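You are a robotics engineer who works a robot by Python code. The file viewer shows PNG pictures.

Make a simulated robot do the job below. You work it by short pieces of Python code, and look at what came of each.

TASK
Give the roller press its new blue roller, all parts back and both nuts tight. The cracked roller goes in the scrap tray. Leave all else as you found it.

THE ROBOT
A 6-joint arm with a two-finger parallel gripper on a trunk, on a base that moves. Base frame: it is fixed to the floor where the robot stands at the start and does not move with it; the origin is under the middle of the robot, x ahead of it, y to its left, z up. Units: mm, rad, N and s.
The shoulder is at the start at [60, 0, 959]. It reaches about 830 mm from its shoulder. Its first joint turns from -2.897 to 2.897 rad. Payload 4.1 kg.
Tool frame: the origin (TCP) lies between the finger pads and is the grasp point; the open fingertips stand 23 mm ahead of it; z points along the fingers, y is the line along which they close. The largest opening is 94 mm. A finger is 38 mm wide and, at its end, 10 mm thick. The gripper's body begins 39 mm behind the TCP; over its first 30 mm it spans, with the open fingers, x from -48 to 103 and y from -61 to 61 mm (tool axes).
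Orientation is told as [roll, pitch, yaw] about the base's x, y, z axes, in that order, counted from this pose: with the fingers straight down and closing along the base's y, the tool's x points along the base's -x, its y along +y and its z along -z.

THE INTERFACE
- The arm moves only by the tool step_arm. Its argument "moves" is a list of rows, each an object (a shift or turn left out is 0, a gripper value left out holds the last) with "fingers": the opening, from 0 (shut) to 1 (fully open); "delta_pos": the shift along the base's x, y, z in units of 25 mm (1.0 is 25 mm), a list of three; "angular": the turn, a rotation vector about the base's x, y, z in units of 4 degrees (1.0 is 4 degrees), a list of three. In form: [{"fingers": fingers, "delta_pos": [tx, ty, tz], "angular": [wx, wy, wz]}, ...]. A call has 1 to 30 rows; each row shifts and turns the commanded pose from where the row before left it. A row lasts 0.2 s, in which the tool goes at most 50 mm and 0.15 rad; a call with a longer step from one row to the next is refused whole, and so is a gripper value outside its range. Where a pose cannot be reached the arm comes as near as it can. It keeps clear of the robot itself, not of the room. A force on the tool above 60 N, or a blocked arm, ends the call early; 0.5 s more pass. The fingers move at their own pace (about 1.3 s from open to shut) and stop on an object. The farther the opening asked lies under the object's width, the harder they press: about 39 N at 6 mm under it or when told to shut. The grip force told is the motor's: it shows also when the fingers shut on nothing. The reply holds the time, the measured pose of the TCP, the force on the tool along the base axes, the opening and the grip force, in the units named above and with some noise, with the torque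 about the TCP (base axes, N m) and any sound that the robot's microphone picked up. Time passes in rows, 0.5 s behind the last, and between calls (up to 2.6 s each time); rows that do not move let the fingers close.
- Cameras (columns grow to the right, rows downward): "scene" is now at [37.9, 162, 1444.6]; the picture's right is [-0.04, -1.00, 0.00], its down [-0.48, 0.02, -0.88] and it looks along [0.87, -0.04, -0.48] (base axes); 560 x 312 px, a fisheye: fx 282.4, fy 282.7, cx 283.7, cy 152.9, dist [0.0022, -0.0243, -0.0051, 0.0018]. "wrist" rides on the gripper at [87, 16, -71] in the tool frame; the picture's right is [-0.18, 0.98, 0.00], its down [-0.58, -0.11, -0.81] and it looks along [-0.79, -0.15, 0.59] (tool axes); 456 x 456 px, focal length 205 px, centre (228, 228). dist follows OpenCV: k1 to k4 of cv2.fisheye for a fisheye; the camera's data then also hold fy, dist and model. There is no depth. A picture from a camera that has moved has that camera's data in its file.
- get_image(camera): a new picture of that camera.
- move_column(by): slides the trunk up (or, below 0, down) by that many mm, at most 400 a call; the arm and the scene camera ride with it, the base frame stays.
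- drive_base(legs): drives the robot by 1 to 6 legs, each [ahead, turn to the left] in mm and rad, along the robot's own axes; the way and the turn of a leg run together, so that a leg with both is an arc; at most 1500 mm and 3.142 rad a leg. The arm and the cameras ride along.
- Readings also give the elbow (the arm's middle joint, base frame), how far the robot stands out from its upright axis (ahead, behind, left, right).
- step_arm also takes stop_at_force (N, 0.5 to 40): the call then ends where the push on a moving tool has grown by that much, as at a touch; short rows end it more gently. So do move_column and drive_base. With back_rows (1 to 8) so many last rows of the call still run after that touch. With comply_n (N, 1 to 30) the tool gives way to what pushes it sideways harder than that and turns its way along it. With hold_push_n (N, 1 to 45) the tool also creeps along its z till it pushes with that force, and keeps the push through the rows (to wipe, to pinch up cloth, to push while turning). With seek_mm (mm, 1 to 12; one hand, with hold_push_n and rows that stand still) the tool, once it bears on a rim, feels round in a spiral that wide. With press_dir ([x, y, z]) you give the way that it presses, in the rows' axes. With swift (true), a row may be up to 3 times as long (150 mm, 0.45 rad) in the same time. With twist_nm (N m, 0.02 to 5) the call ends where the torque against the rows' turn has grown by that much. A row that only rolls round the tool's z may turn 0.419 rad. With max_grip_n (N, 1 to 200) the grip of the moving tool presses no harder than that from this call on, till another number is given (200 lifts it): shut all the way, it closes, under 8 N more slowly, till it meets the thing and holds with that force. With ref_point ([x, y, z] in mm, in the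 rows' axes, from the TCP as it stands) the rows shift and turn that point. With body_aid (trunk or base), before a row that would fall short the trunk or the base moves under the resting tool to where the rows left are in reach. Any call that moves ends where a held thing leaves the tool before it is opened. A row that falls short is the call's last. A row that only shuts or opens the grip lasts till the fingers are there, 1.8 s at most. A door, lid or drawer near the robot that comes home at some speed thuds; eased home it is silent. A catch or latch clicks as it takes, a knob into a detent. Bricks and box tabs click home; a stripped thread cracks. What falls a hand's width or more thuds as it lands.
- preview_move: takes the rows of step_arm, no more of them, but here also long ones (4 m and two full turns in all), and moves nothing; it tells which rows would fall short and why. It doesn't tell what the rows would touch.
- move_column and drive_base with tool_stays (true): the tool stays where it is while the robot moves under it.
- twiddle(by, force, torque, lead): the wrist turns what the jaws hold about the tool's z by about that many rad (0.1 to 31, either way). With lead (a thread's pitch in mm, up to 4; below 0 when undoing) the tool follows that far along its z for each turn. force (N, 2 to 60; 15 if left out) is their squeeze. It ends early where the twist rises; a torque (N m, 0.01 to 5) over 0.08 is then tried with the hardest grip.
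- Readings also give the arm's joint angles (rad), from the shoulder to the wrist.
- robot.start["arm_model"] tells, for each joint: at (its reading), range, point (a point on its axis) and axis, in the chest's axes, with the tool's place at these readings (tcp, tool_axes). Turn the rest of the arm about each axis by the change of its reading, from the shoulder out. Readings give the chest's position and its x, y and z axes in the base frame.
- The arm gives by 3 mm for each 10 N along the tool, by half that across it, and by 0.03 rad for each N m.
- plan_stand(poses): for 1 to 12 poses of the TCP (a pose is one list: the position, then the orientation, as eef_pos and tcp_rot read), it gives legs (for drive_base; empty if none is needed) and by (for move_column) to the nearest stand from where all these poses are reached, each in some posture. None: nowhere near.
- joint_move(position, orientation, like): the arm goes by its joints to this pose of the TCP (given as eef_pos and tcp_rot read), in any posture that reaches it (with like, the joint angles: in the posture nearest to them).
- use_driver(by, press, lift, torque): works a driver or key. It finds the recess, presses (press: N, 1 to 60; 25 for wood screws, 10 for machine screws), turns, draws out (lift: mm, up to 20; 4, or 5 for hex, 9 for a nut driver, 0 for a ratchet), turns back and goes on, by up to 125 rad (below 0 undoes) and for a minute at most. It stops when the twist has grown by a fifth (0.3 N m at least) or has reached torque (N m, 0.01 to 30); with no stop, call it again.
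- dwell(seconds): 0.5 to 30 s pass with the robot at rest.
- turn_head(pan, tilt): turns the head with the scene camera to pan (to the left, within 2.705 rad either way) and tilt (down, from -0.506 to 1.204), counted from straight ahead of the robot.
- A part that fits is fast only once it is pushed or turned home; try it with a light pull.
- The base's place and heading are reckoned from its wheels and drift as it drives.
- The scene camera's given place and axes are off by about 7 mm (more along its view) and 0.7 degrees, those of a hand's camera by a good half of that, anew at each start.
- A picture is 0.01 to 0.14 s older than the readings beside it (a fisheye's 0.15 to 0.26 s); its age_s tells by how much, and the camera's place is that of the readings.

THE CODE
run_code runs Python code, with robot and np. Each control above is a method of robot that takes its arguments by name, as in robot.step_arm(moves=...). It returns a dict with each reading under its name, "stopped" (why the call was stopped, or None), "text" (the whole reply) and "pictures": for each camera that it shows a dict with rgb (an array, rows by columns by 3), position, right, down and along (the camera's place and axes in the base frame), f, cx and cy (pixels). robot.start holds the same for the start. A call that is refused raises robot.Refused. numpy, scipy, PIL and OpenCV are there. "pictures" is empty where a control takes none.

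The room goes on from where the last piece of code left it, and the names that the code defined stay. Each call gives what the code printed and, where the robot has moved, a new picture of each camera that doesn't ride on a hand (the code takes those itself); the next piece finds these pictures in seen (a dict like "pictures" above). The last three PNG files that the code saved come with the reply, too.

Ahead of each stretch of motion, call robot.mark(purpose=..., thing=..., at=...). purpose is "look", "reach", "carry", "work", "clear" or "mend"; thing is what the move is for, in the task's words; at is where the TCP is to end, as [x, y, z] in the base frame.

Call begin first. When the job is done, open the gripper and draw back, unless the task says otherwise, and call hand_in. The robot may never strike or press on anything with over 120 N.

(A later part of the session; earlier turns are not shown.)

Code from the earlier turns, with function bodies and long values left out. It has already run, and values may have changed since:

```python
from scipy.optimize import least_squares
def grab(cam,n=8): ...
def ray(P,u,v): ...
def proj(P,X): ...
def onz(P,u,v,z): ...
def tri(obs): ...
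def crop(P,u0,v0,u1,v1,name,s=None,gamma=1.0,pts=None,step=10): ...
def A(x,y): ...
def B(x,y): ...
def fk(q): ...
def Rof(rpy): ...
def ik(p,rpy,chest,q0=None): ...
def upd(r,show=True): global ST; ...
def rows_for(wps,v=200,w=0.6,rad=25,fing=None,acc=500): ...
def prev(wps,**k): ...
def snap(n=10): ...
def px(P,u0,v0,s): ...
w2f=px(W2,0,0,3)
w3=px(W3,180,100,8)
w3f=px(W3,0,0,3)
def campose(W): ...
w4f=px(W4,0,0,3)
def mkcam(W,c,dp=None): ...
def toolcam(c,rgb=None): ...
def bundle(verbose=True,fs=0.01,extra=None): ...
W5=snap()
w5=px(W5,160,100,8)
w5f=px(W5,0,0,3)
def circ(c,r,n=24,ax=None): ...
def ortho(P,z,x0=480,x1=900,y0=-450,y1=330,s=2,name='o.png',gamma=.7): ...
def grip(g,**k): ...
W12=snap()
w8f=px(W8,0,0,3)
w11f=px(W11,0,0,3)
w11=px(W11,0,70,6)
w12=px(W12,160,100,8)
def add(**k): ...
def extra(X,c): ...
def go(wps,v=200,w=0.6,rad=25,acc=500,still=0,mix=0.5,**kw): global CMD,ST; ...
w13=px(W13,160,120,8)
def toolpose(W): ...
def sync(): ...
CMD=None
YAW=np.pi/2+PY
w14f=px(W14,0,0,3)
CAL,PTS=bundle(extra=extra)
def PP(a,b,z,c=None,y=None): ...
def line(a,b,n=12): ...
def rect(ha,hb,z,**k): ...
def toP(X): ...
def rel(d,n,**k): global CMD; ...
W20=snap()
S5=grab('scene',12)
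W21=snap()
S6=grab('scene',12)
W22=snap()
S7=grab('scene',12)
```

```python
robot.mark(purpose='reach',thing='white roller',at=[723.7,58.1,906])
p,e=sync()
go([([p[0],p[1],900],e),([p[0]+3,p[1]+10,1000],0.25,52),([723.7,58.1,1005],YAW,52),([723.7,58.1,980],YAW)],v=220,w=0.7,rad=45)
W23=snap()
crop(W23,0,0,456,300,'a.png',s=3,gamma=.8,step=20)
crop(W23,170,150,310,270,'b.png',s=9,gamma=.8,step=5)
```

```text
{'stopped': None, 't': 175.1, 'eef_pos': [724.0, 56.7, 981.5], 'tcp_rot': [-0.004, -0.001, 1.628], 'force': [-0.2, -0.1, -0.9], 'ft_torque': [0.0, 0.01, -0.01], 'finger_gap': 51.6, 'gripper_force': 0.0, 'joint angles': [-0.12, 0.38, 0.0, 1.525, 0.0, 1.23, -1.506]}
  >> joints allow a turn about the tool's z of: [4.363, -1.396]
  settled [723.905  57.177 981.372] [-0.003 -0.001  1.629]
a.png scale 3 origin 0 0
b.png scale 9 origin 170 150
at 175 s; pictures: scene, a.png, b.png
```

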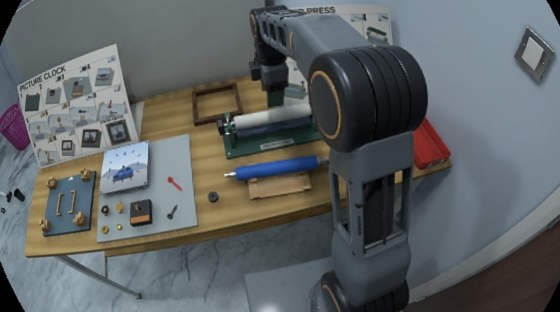

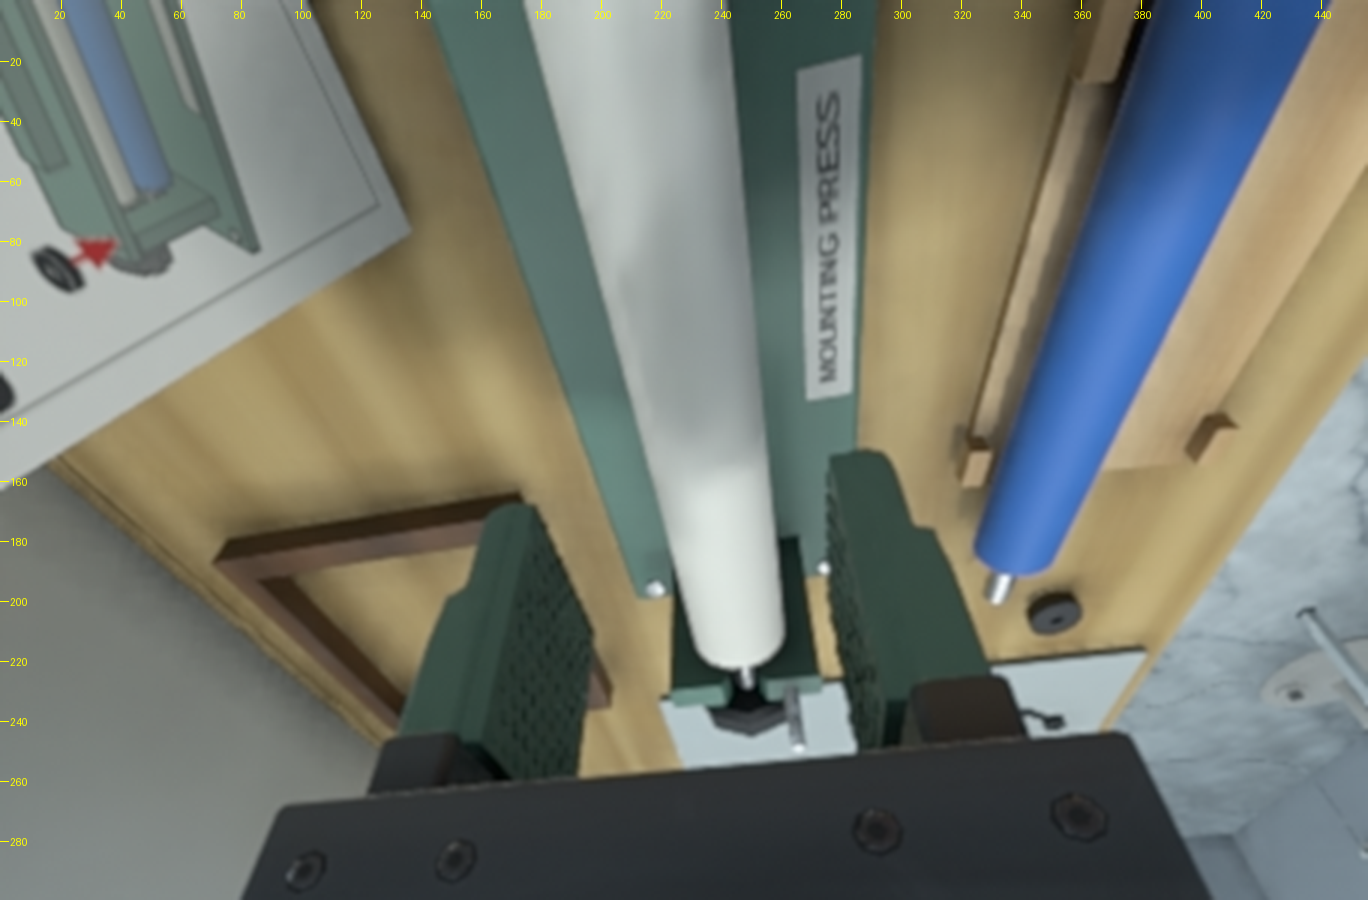

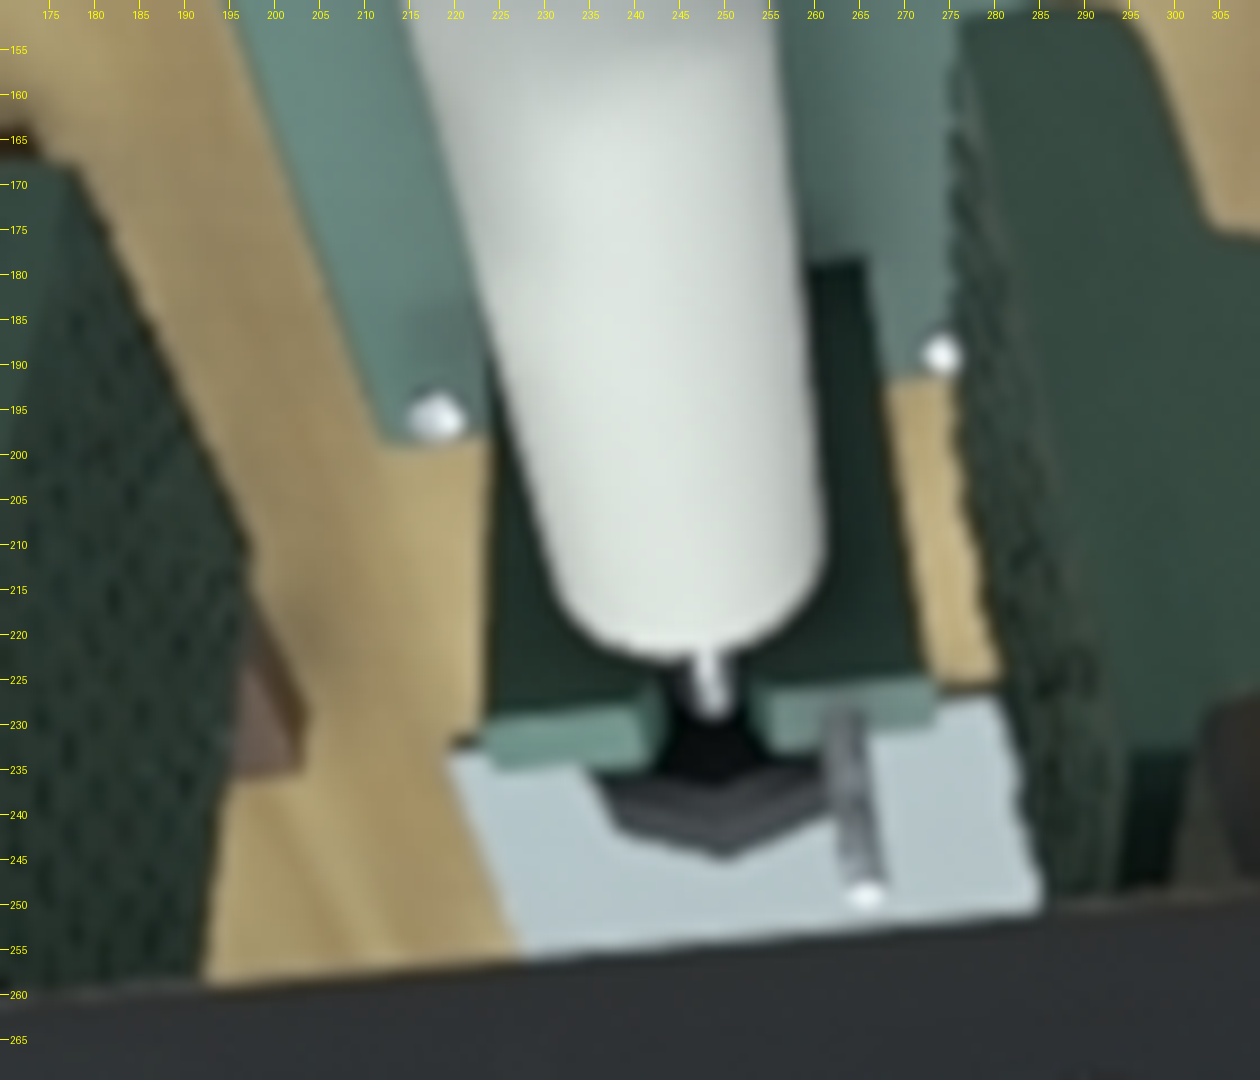

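```python
w23f=px(W23,0,0,3);w23=px(W23,170,150,9)
def cylfit(obs,x0,r=None,ymid=58.):
    def f(x):
        c=np.array([x[0],ymid,x[1]]);a=np.array([-np.sin(x[2]),np.cos(x[2]),0]);res=[]
        for W,u,v in obs:
            P=mkcam(W,CAL);n=np.cross(ray(P,u,v),a);res.append(abs((P['position']-c)@n)/np.linalg.norm(n)-x[3])
        if r: res.append((x[3]-r)*10)
        return res
    s=least_squares(f,x0);print('x,z,yaw,r',s.x,'res',s.fun.round(1));return s.x
cylfit([w23f(524,0),w23f(728,0),w23(403,0),w23(775,0),w23(550,570),w23(825,530),w5f(1000,237),w12(200,285),w3(800,150),w13(200,303),w11(900,660)][:6]+[w12(200,285),w3(800,131),w13(200,303),w11(900,660)],[723,893,.058,18])
cylfit([w12(200,132),w13(200,118),w5f(1000,172),w5f(760,213),w3f(720,320),w3f(1200,244),w4f(760,166)],[723,857,.058,18],r=18)
cylfit([w8f(1300,269),w8f(1300,506),w11f(300,70),w11f(500,197),w11f(800,150),w23f(1157,0),w23f(1330,0),w23f(977,535),w23f(1060,545),w2f(1200,175),w2f(1200,286),w14f(1000,511),w14f(1100,562)],[597,846,-.03,18],ymid=80)
C23=mkcam(W23,CAL)
for q in [(481,718),(641,706),(765,693),(936,677),(490,772),(938,728),(845,712)]: print(toP(onz(C23,*w23(*q)[1:],913)))
```

```text
x,z,yaw,r [723.018 893.956   0.056  17.593] res [-0.2 -0.3 -0.2 -0.   0.5  0.5 -0.2 -0.7 -0.1  0.8]
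x,z,yaw,r [723.969 860.318   0.063  18.   ] res [ 0.2  0.   0.2  0.5 -0.2 -0.3 -0.4 -0. ]
x,z,yaw,r [593.516 847.117  -0.022  15.908] res [ 1.3  0.4  1.1  0.5 -0.2  2.5 -1.1  0.8 -0.7  0.4  0.6 -4.8 -0.8]
[ 28.181 106.24  913.   ]
[  7.236 107.345 913.   ]
[ -8.784 107.385 913.   ]
[-30.343 107.85  913.   ]
[ 29.56  118.835 913.   ]
[-30.501 119.231 913.   ]
[-18.66  113.417 913.   ]
at 175 s; pictures: none, as the robot has not moved
```

```python
go([([723.4,58.5,906],YAW)],v=100)
W24=snap()
grip(0)
W25=snap();WHITE_G=toolpose(W25)
crop(W24,0,0,456,300,'a.png',s=3,gamma=.8,step=20)
crop(W25,0,0,456,300,'b.png',s=3,gamma=.8,step=20)
```

```text
{'stopped': None, 't': 176.5, 'eef_pos': [722.3, 59.9, 906.5], 'tcp_rot': [-0.006, -0.001, 1.628], 'force': [-0.7, 0.8, 0.0], 'ft_torque': [0.01, 0.02, 0.02], 'finger_gap': 51.6, 'gripper_force': 0.1, 'joint angles': [-0.122, 0.457, 0.0, 1.648, 0.0, 1.033, -1.504]}
  >> joints allow a turn about the tool's z of: [4.363, -1.396]
  settled [722.483  59.639 906.743] [-0.005 -0.001  1.627]
{'stopped': None, 't': 177.4, 'eef_pos': [723.4, 58.2, 906.4], 'tcp_rot': [-0.006, -0.001, 1.628], 'force': [-0.7, 0.0, 0.0], 'ft_torque': [-0.01, 0.02, 0.04], 'finger_gap': 33.3, 'gripper_force': 39.6, 'joint angles': [-0.122, 0.457, 0.0, 1.646, 0.0, 1.033, -1.504]}
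  >> mean force: [-0.06, -0.09, 0.11]
  >> joints allow a turn about the tool's z of: [4.363, -1.396]
a.png scale 3 origin 0 0
b.png scale 3 origin 0 0
at 177 s; pictures: scene, a.png, b.png
```

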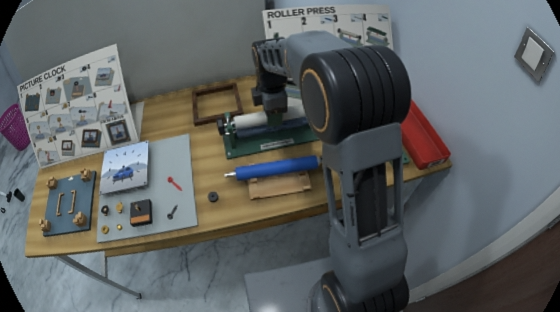

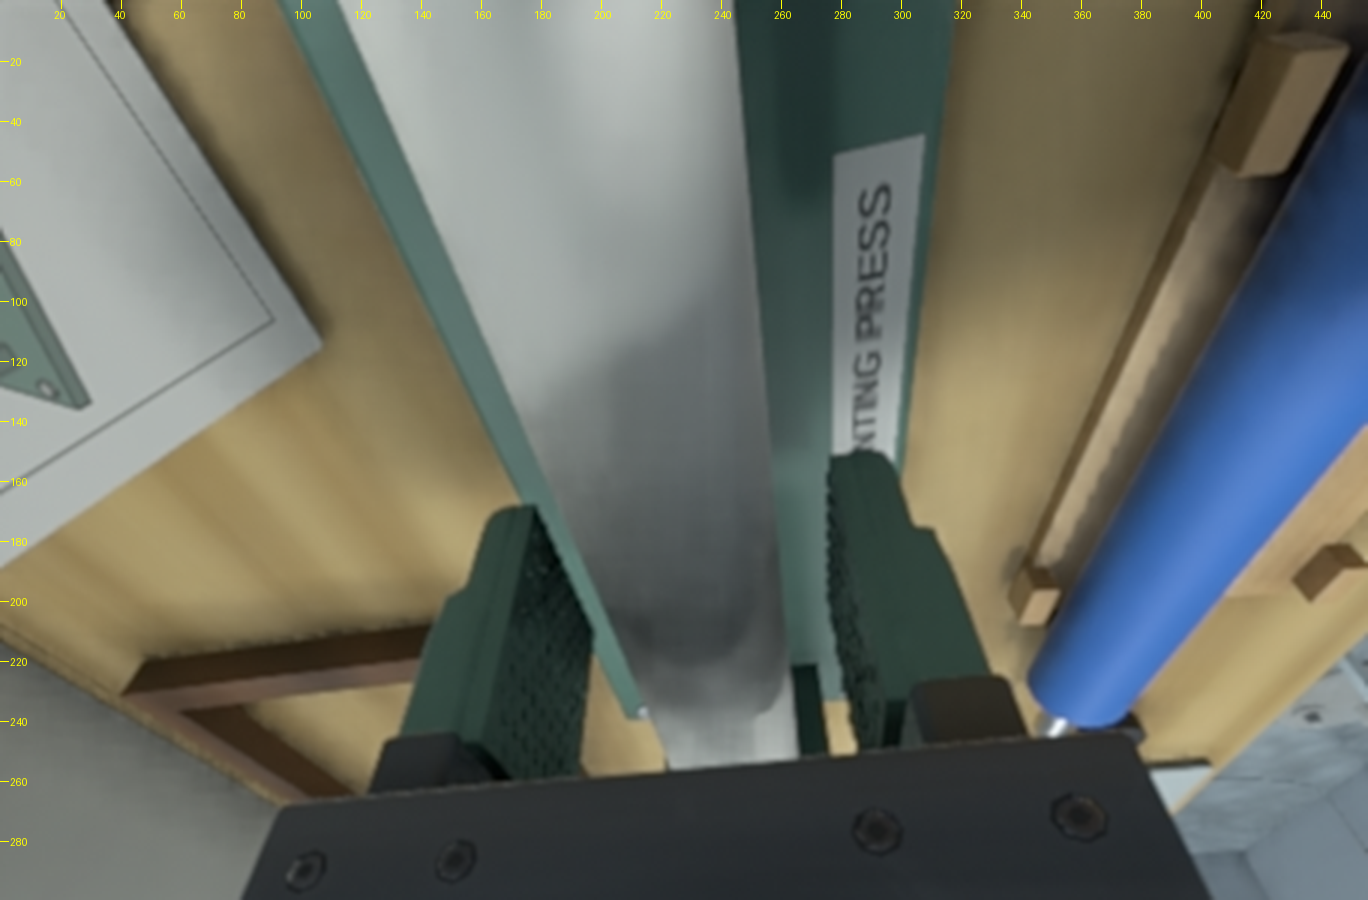

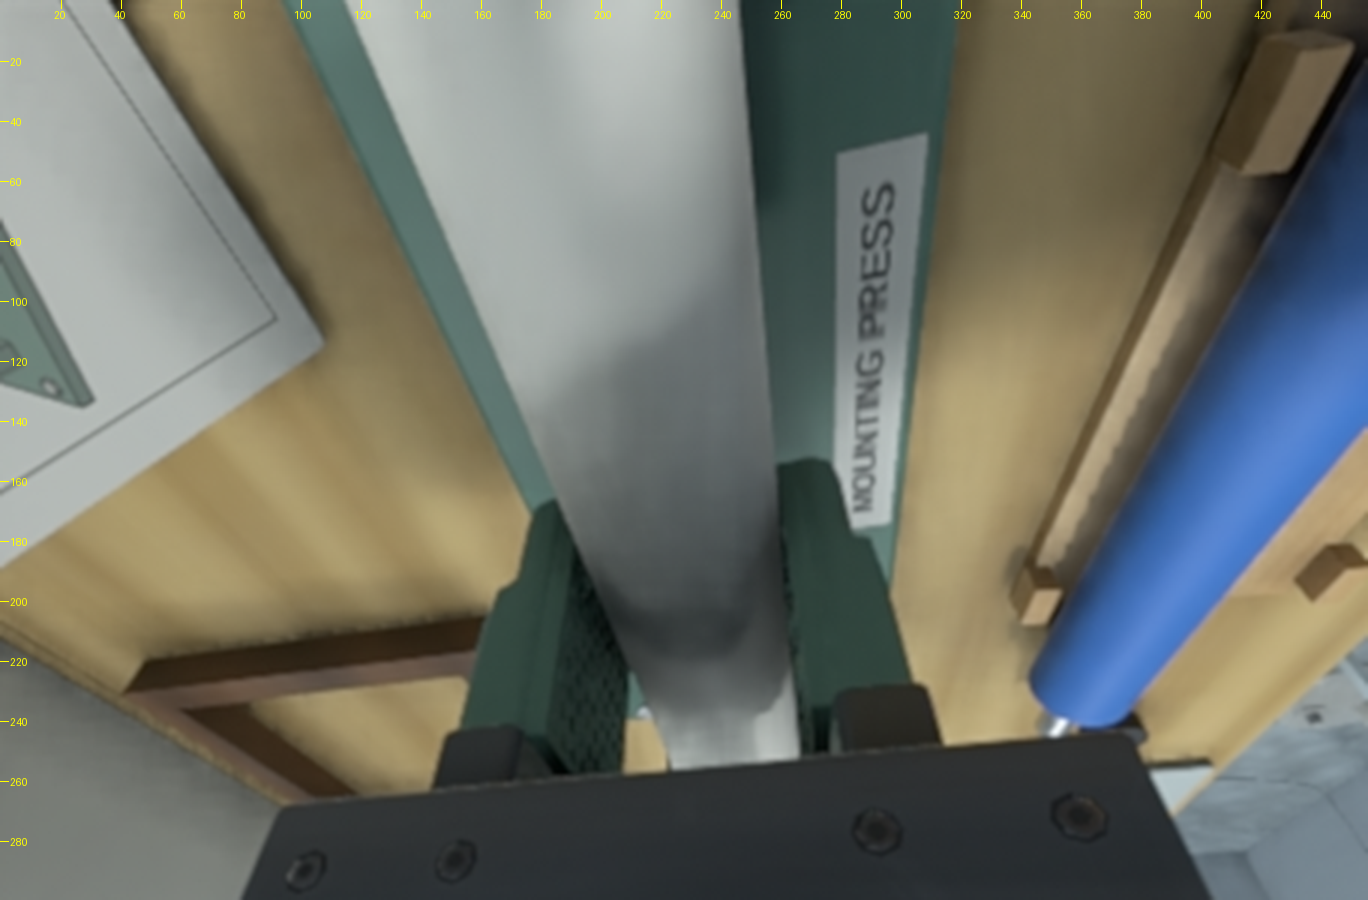

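```python
print(toP(onz(mkcam(W12,CAL),*w12(905,300)[1:],905)),toP(onz(mkcam(W12,CAL),*w12(730,300)[1:],905)),toP(onz(mkcam(W5,CAL),*w5(88,185)[1:],905)),toP(onz(mkcam(W5,CAL),*w5(272,170)[1:],908)))
robot.mark(purpose='carry',thing='white roller',at=[660,-163,858])
rel([0,0,34],6,stop_at_force=14)
W26=snap();S8=grab('scene',12)
crop(W26,0,0,456,300,'a.png',s=3,gamma=.8,step=20)
crop(S8,205,70,345,170,'b.png',s=9,gamma=.7)
```

```text
[-11.459 145.336 905.   ] [-14.668 129.519 905.   ] [ -14.855 -145.195  905.   ] [ -15.407 -131.377  908.   ]
{'stopped': None, 't': 179.1, 'eef_pos': [723.5, 58.6, 940.7], 'tcp_rot': [-0.006, -0.001, 1.628], 'force': [0.3, -0.5, -5.5], 'ft_torque': [0.03, -0.05, -0.02], 'finger_gap': 33.3, 'gripper_force': 38.5, 'joint angles': [-0.124, 0.417, 0.0, 1.6, 0.0, 1.119, -1.503]}
  >> joints allow a turn about the tool's z of: [4.363, -1.396]
a.png scale 3 origin 0 0
b.png scale 9 origin 205 70
at 179 s; pictures: scene, a.png, b.png
```

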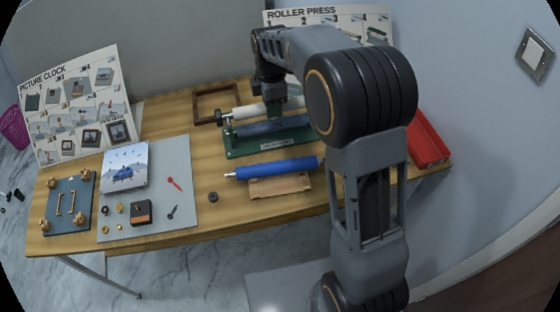

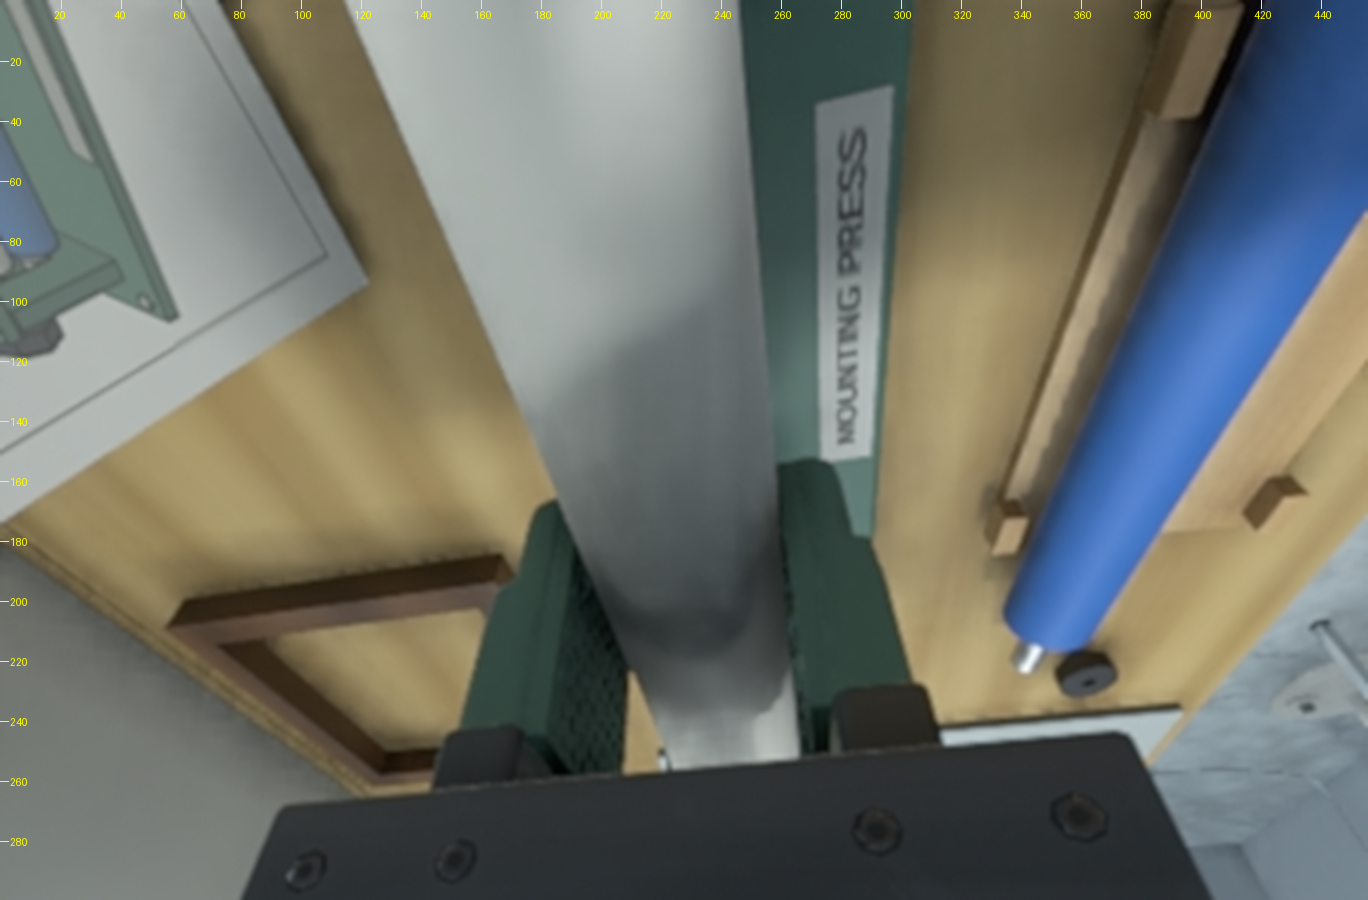

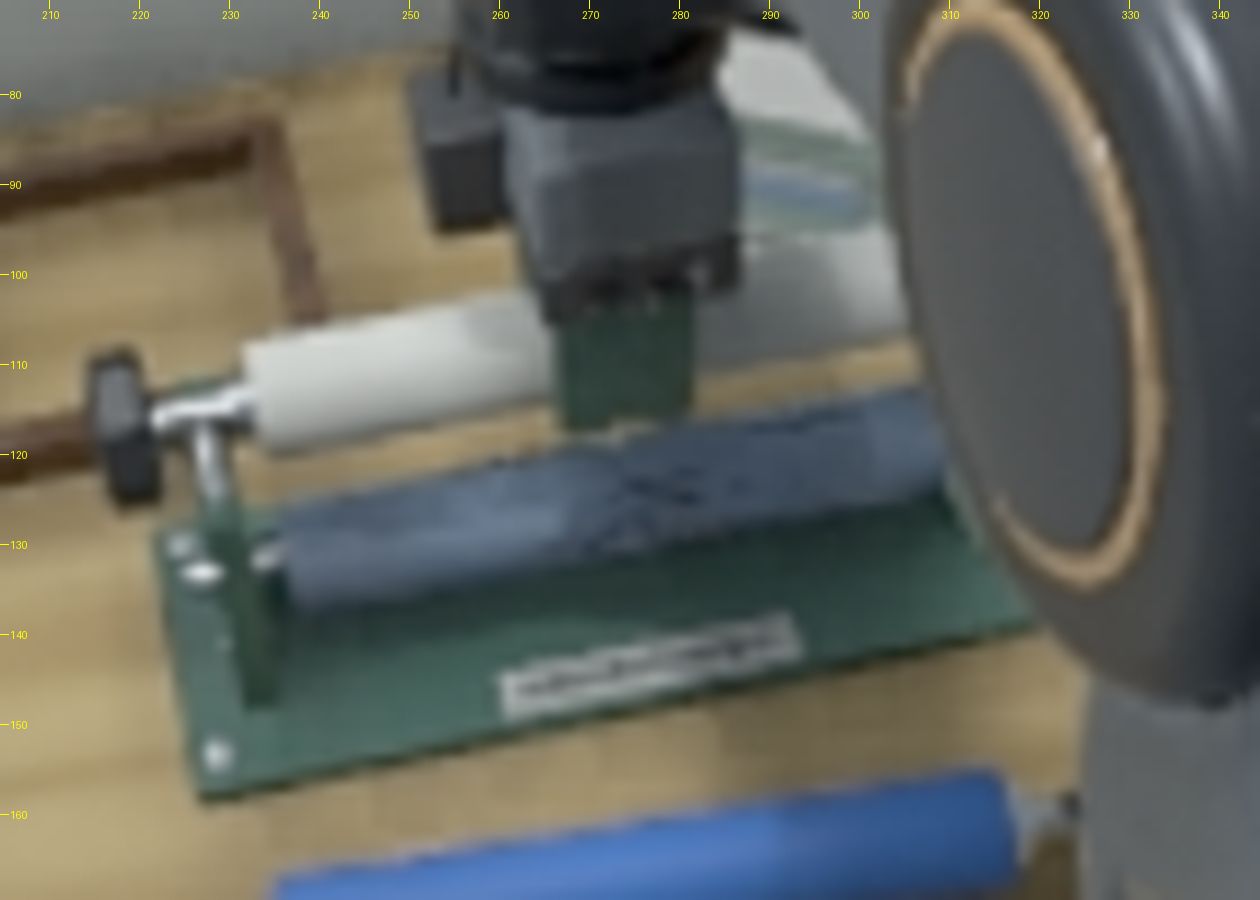

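```python
go([([723.4,58.5,1008],YAW),([660,-163,1000],0.12),([660,-163,873],0.053)],v=200,w=0.7,rad=25)
go([([660,-163,850],0.053)],v=14,stop_at_force=5)
W27=snap();S9=grab('scene',12);WHITE_P=toolpose(W27)
crop(W27,0,0,456,300,'a.png',s=3,gamma=.7,step=20)
crop(S9,205,70,425,200,'b.png',s=7,gamma=.7)
```

```text
{'stopped': None, 't': 182.9, 'eef_pos': [661.6, -162.9, 873.0], 'tcp_rot': [0.002, -0.005, 0.056], 'force': [0.9, -0.3, -4.2], 'ft_torque': [-0.02, -0.01, 0.02], 'finger_gap': 33.3, 'gripper_force': 38.7, 'joint angles': [0.374, 0.408, 0.0, 1.831, 0.005, 0.899, -0.433]}
  >> joints allow a turn about the tool's z of: [3.316, -2.443]
  settled [ 662.032 -162.387  873.346] [ 0.002 -0.006  0.056]
{'stopped': "stopped in row 9: the force on the tool changed by as much as was asked; the commanded pose now lies on the row's line, as far along as the tool got", 't': 185.4, 'eef_pos': [658.8, -162.5, 855.7], 'tcp_rot': [0.006, 0.001, 0.058], 'force': [0.3, 1.0, -3.8], 'ft_torque': [-0.01, -0.15, 0.01], 'finger_gap': 33.3, 'gripper_force': 39.1, 'joint angles': [0.379, 0.436, 0.0, 1.85, 0.005, 0.857, -0.438]}
  >> joints allow a turn about the tool's z of: [3.316, -2.443]
  >> stopped in row 9: the force on the tool changed by as much as was asked; the commanded pose now lies on the row's line, as far along as the tool got
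  settled [ 659.041 -163.144  855.623] [0.006 0.    0.058]
a.png scale 3 origin 0 0
b.png scale 7 origin 205 70
at 185 s; pictures: scene, a.png, b.png
```

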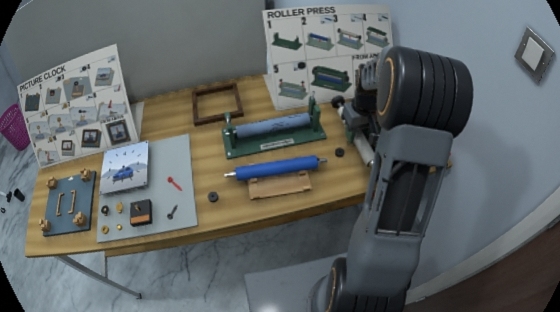

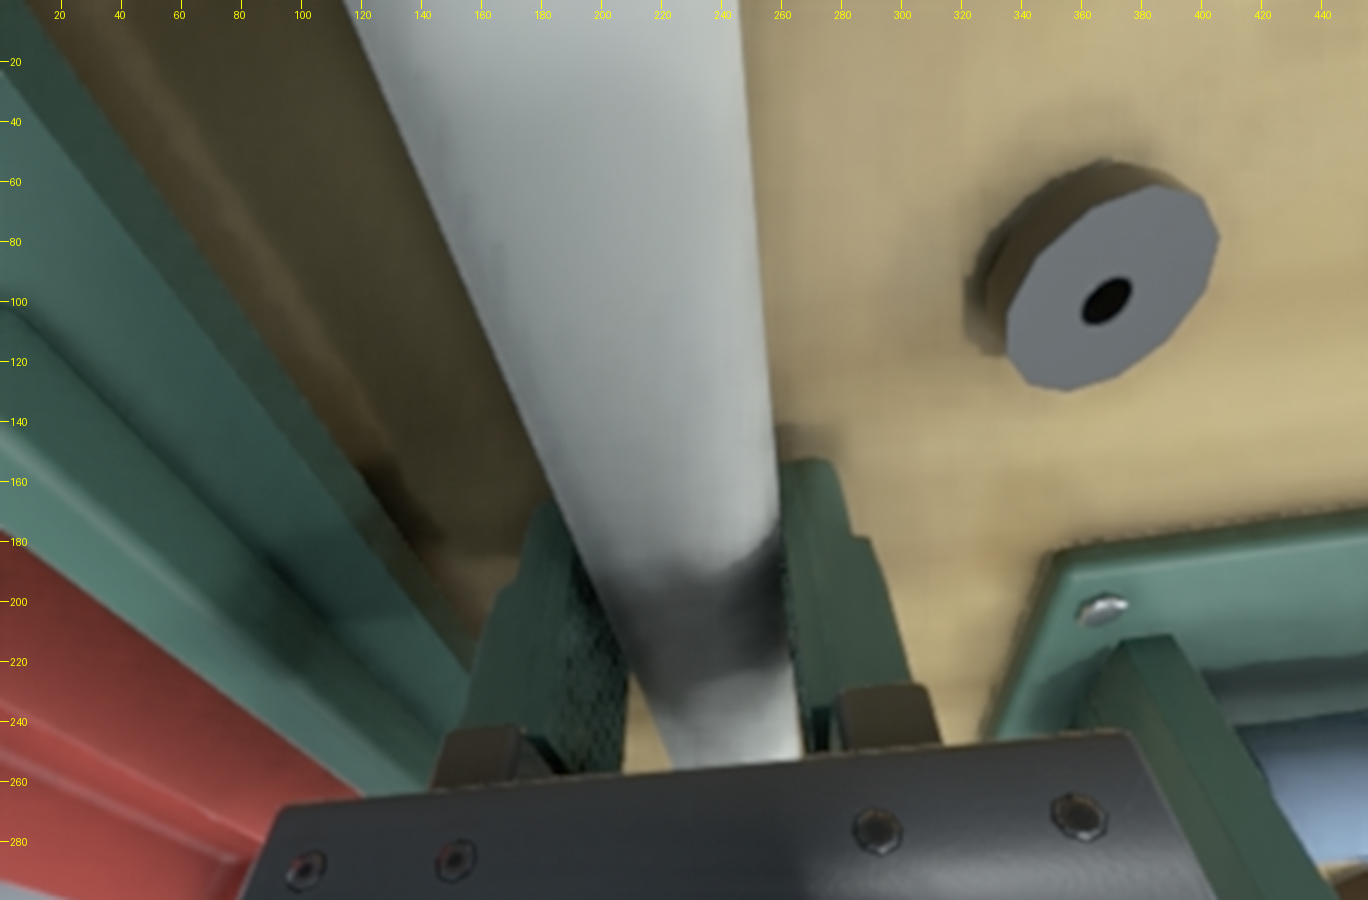

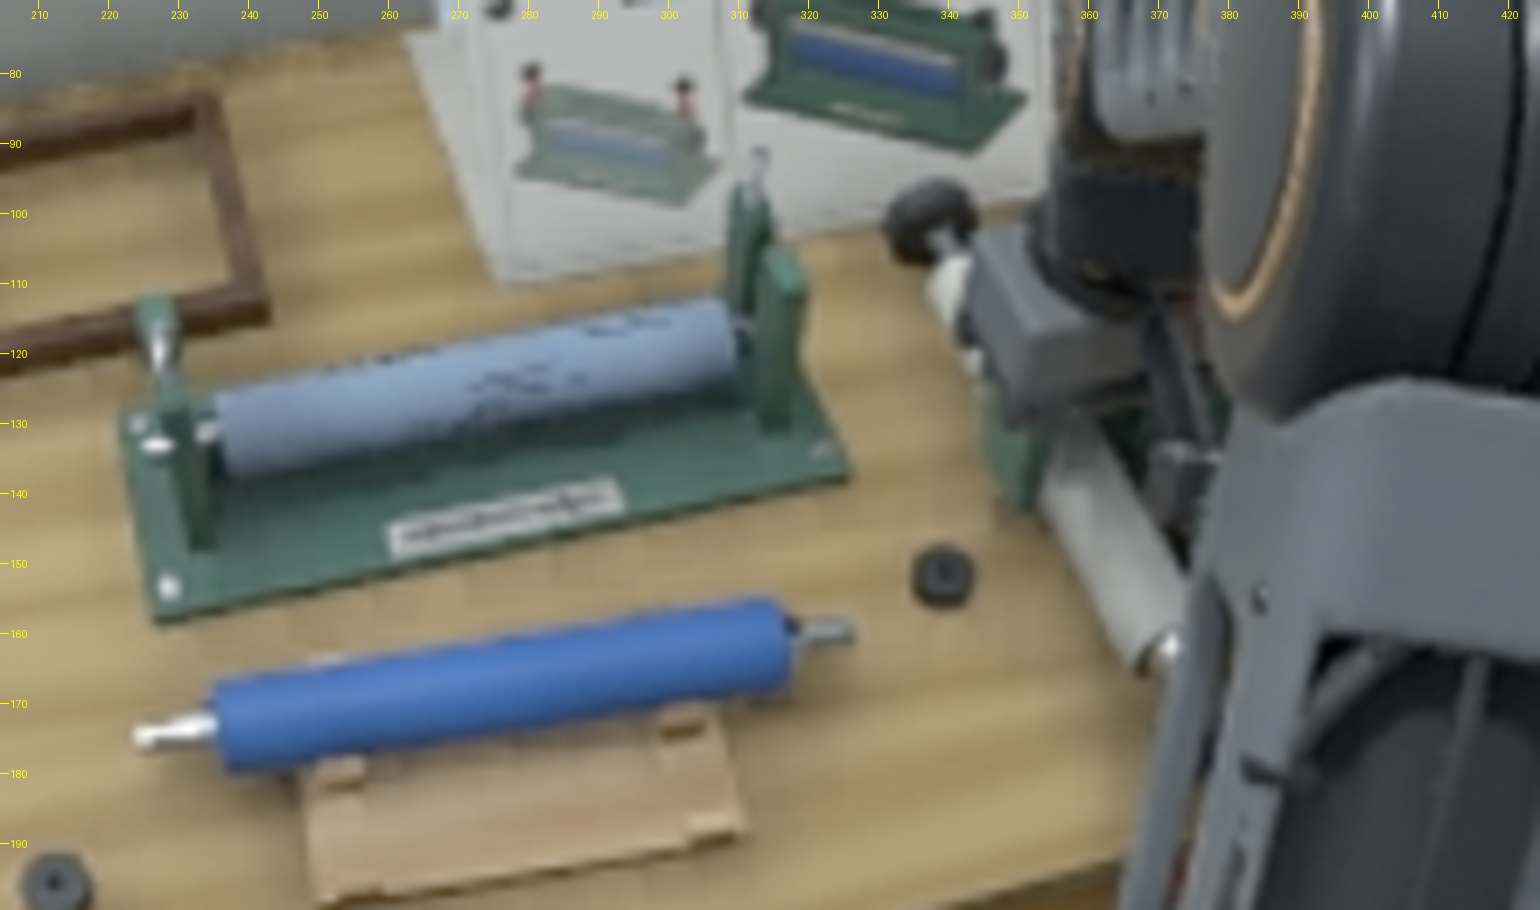

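```python
robot.mark(purpose='clear',thing='white roller',at=[659,-163,856])
upd(robot.step_arm(moves=[{'fingers':g/94} for g in (38,43,48,53,58)]))
W28=snap()
crop(W28,0,0,456,300,'a.png',s=3,gamma=.7,step=20)
```

```text
{'stopped': None, 't': 187.4, 'eef_pos': [658.6, -163.3, 854.2], 'tcp_rot': [-0.004, 0.002, 0.058], 'force': [-0.3, -0.6, 0.0], 'ft_torque': [-0.04, 0.04, -0.04], 'finger_gap': 57.8, 'gripper_force': 0.0, 'joint angles': [0.374, 0.436, 0.0, 1.852, -0.005, 0.852, -0.428]}
  >> mean force: [-0.17, 0.23, -0.25]
  >> joints allow a turn about the tool's z of: [3.316, -2.443]
a.png scale 3 origin 0 0
at 187 s; pictures: scene, a.png
```

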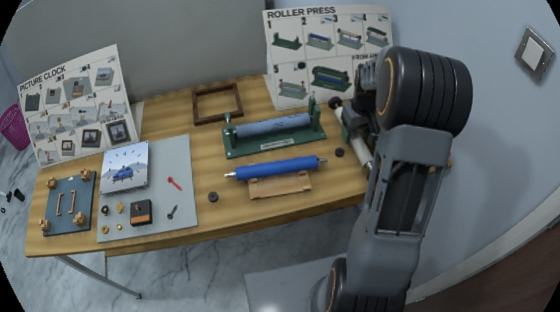

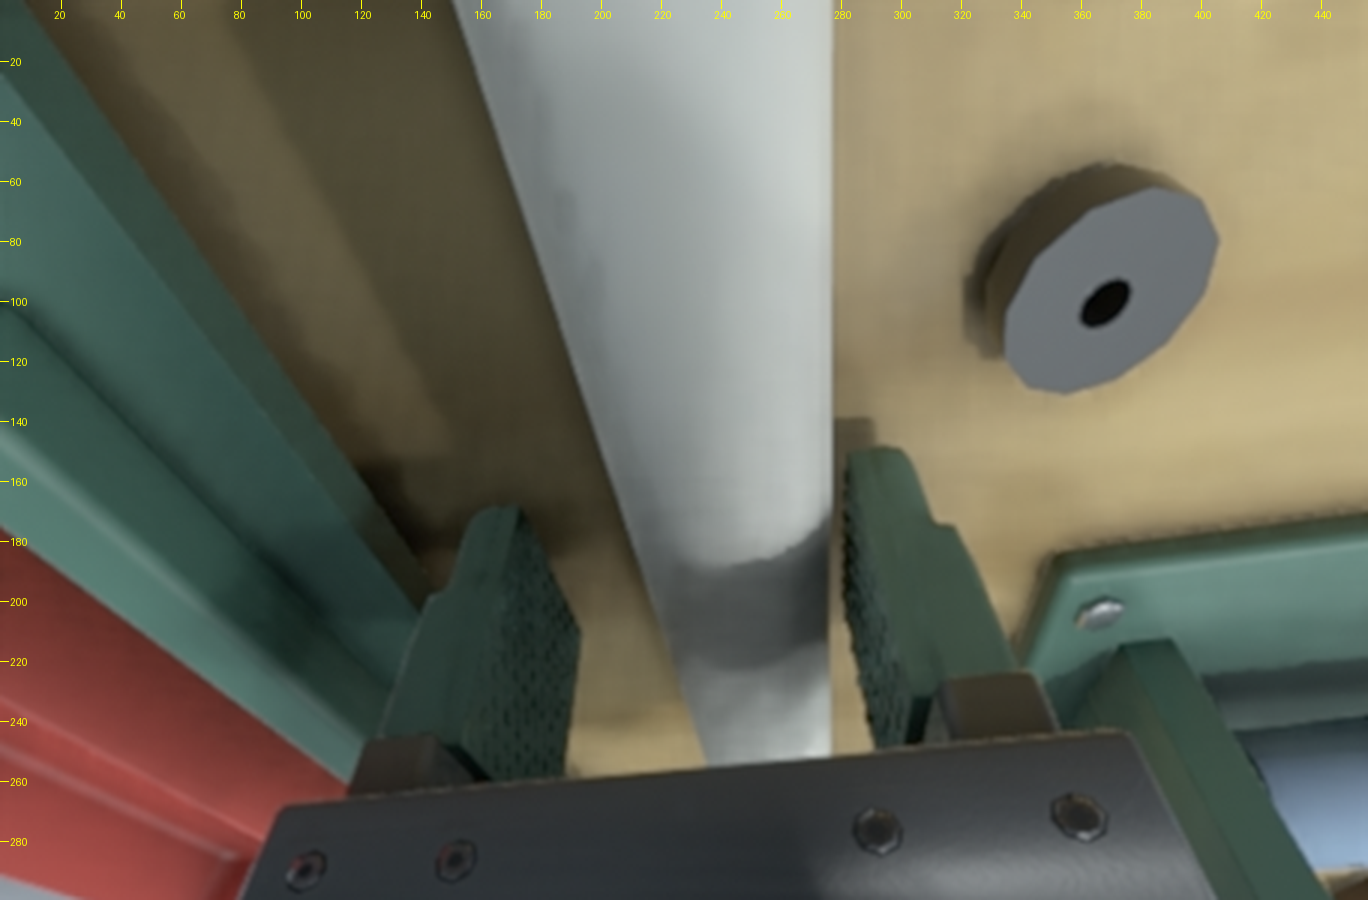

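```python
g=PP(-0.3,6,872)
robot.mark(purpose='reach',thing='cracked roller',at=g.tolist())
p,e=sync()
go([([p[0],p[1]+2,900],e),([p[0]+3,p[1]+10,1000],0.25,52),([g[0],g[1],1005],YAW,52),([g[0],g[1],975],YAW)],v=220,w=0.7,rad=45)
W29=snap()
crop(W29,0,0,456,300,'a.png',s=3,gamma=.8,step=20)
crop(W29,170,150,310,270,'b.png',s=9,gamma=.6,step=5)
```

```text
{'stopped': None, 't': 191.1, 'eef_pos': [722.9, 63.5, 976.0], 'tcp_rot': [0.006, -0.003, 1.625], 'force': [0.5, 0.7, 1.2], 'ft_torque': [0.02, 0.01, 0.02], 'finger_gap': 51.6, 'gripper_force': 0.0, 'joint angles': [-0.133, 0.391, 0.0, 1.527, 0.002, 1.229, -1.492]}
  >> joints allow a turn about the tool's z of: [4.363, -1.396]
  settled [723.08   63.327 976.047] [ 0.005 -0.002  1.626]
a.png scale 3 origin 0 0
b.png scale 9 origin 170 150
at 191 s; pictures: scene, a.png, b.png
```

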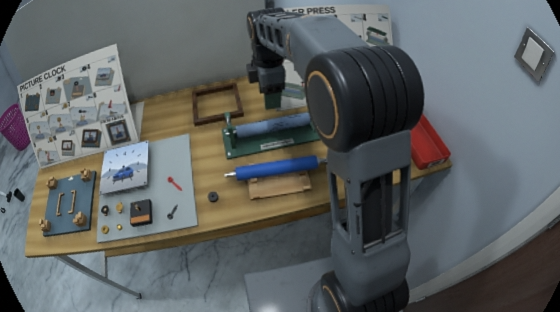

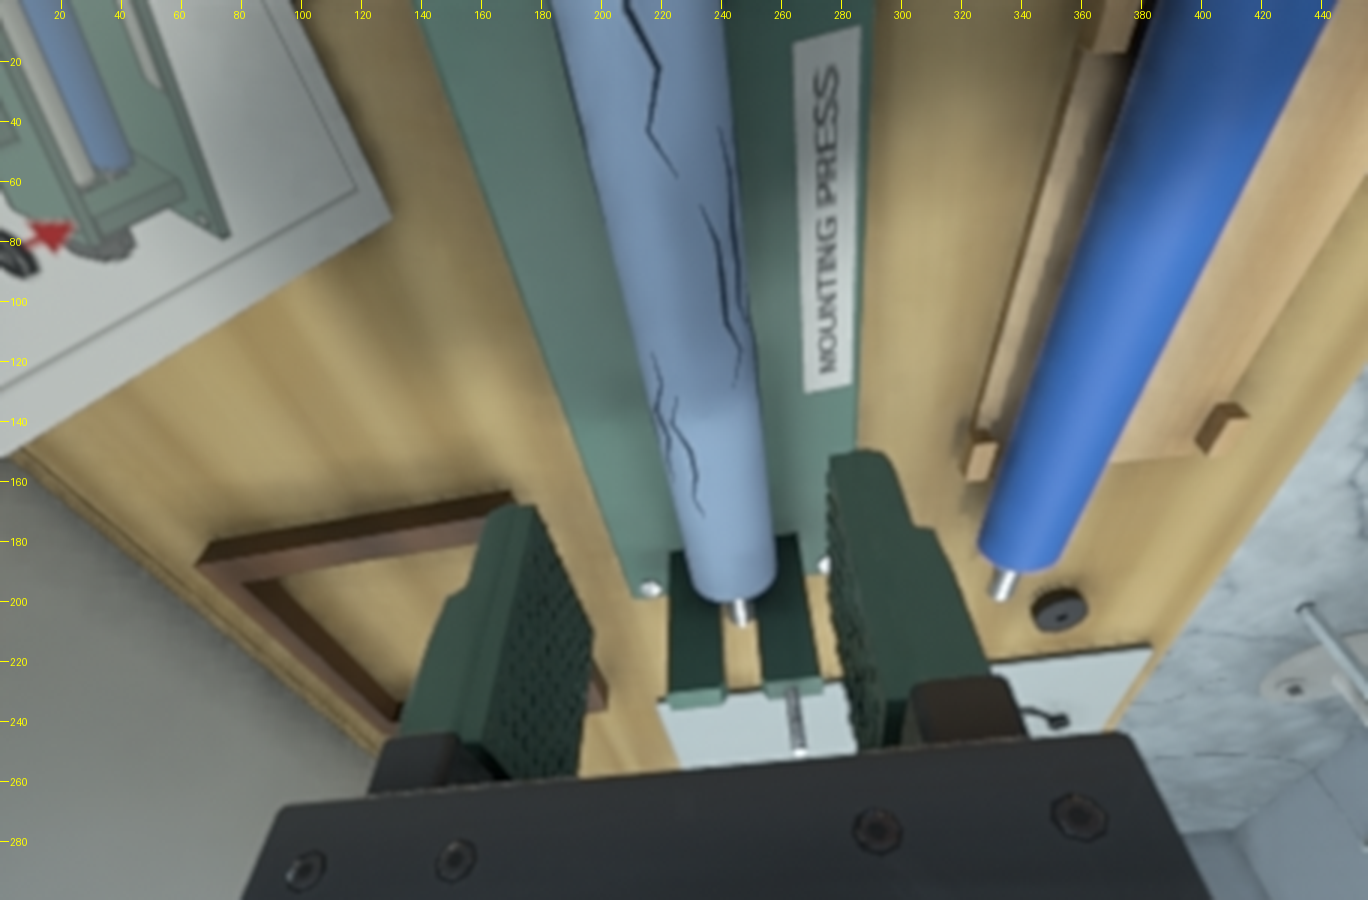

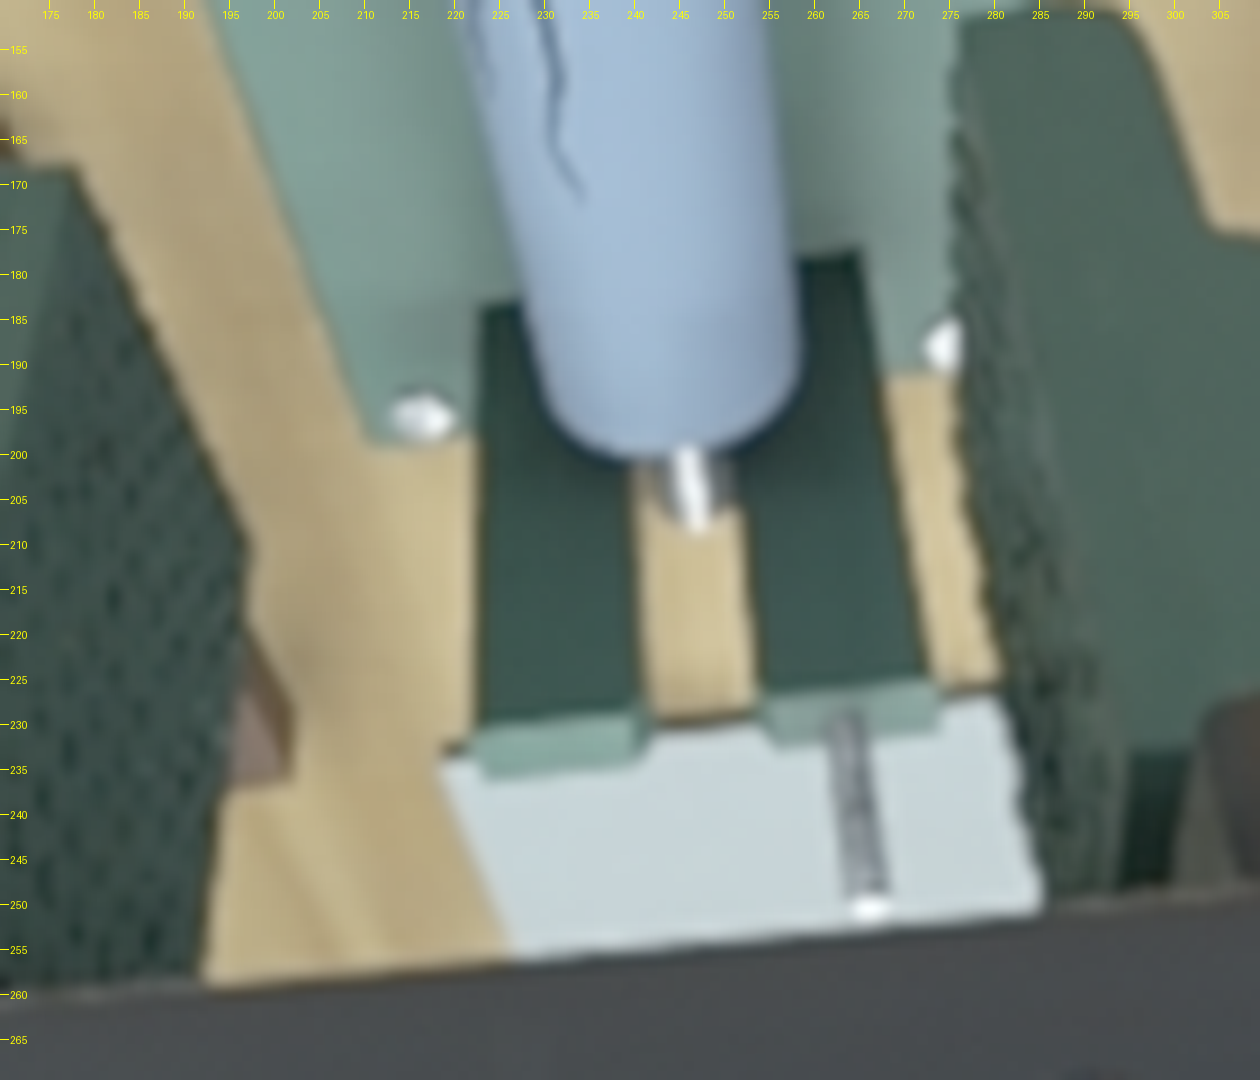

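```python
w29f=px(W29,0,0,3);w29=px(W29,170,150,9)
cylfit([w29f(553,0),w29f(721,0),w29(462,0),w29(768,0),w29(530,330),w29(802,330),w12(200,132),w13(200,118),w5f(1000,172),w5f(760,213),w3f(720,320),w3f(1200,244),w4f(760,166)],[723,857,.058,18])
go([([g[0],g[1],874],YAW)],v=90)
W30=snap()
grip(0)
W31=snap();OLD_G=toolpose(W31);S10=grab('scene',12)
crop(W31,0,0,456,300,'a.png',s=3,gamma=.8,step=20)
crop(S10,205,70,345,170,'b.png',s=9,gamma=.7)
```

```text
x,z,yaw,r [721.572 863.399   0.062  16.897] res [-0.7  0.  -0.5  0.1  1.3  0.2  0.3  0.4 -0.1  0.2 -0.1 -0.2 -0.9]
{'stopped': None, 't': 192.9, 'eef_pos': [723.1, 63.6, 872.9], 'tcp_rot': [0.006, -0.003, 1.625], 'force': [0.2, -0.4, 0.4], 'ft_torque': [0.0, 0.04, 0.03], 'finger_gap': 51.6, 'gripper_force': 0.1, 'joint angles': [-0.134, 0.511, 0.0, 1.672, 0.003, 0.962, -1.491]}
  >> joints allow a turn about the tool's z of: [4.363, -1.396]
  settled [722.86  64.01 872.71] [ 0.005 -0.003  1.625]
{'stopped': None, 't': 194.0, 'eef_pos': [721.9, 63.5, 872.8], 'tcp_rot': [0.0, -0.001, 1.625], 'force': [-1.2, 0.0, -0.4], 'ft_torque': [-0.07, 0.0, -0.05], 'finger_gap': 33.4, 'gripper_force': 38.9, 'joint angles': [-0.134, 0.508, 0.0, 1.676, 0.0, 0.956, -1.489]}
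  >> mean force: [-0.18, -0.18, 0.01]
  >> joints allow a turn about the tool's z of: [4.363, -1.396]
a.png scale 3 origin 0 0
b.png scale 9 origin 205 70
at 194 s; pictures: scene, a.png, b.png
```

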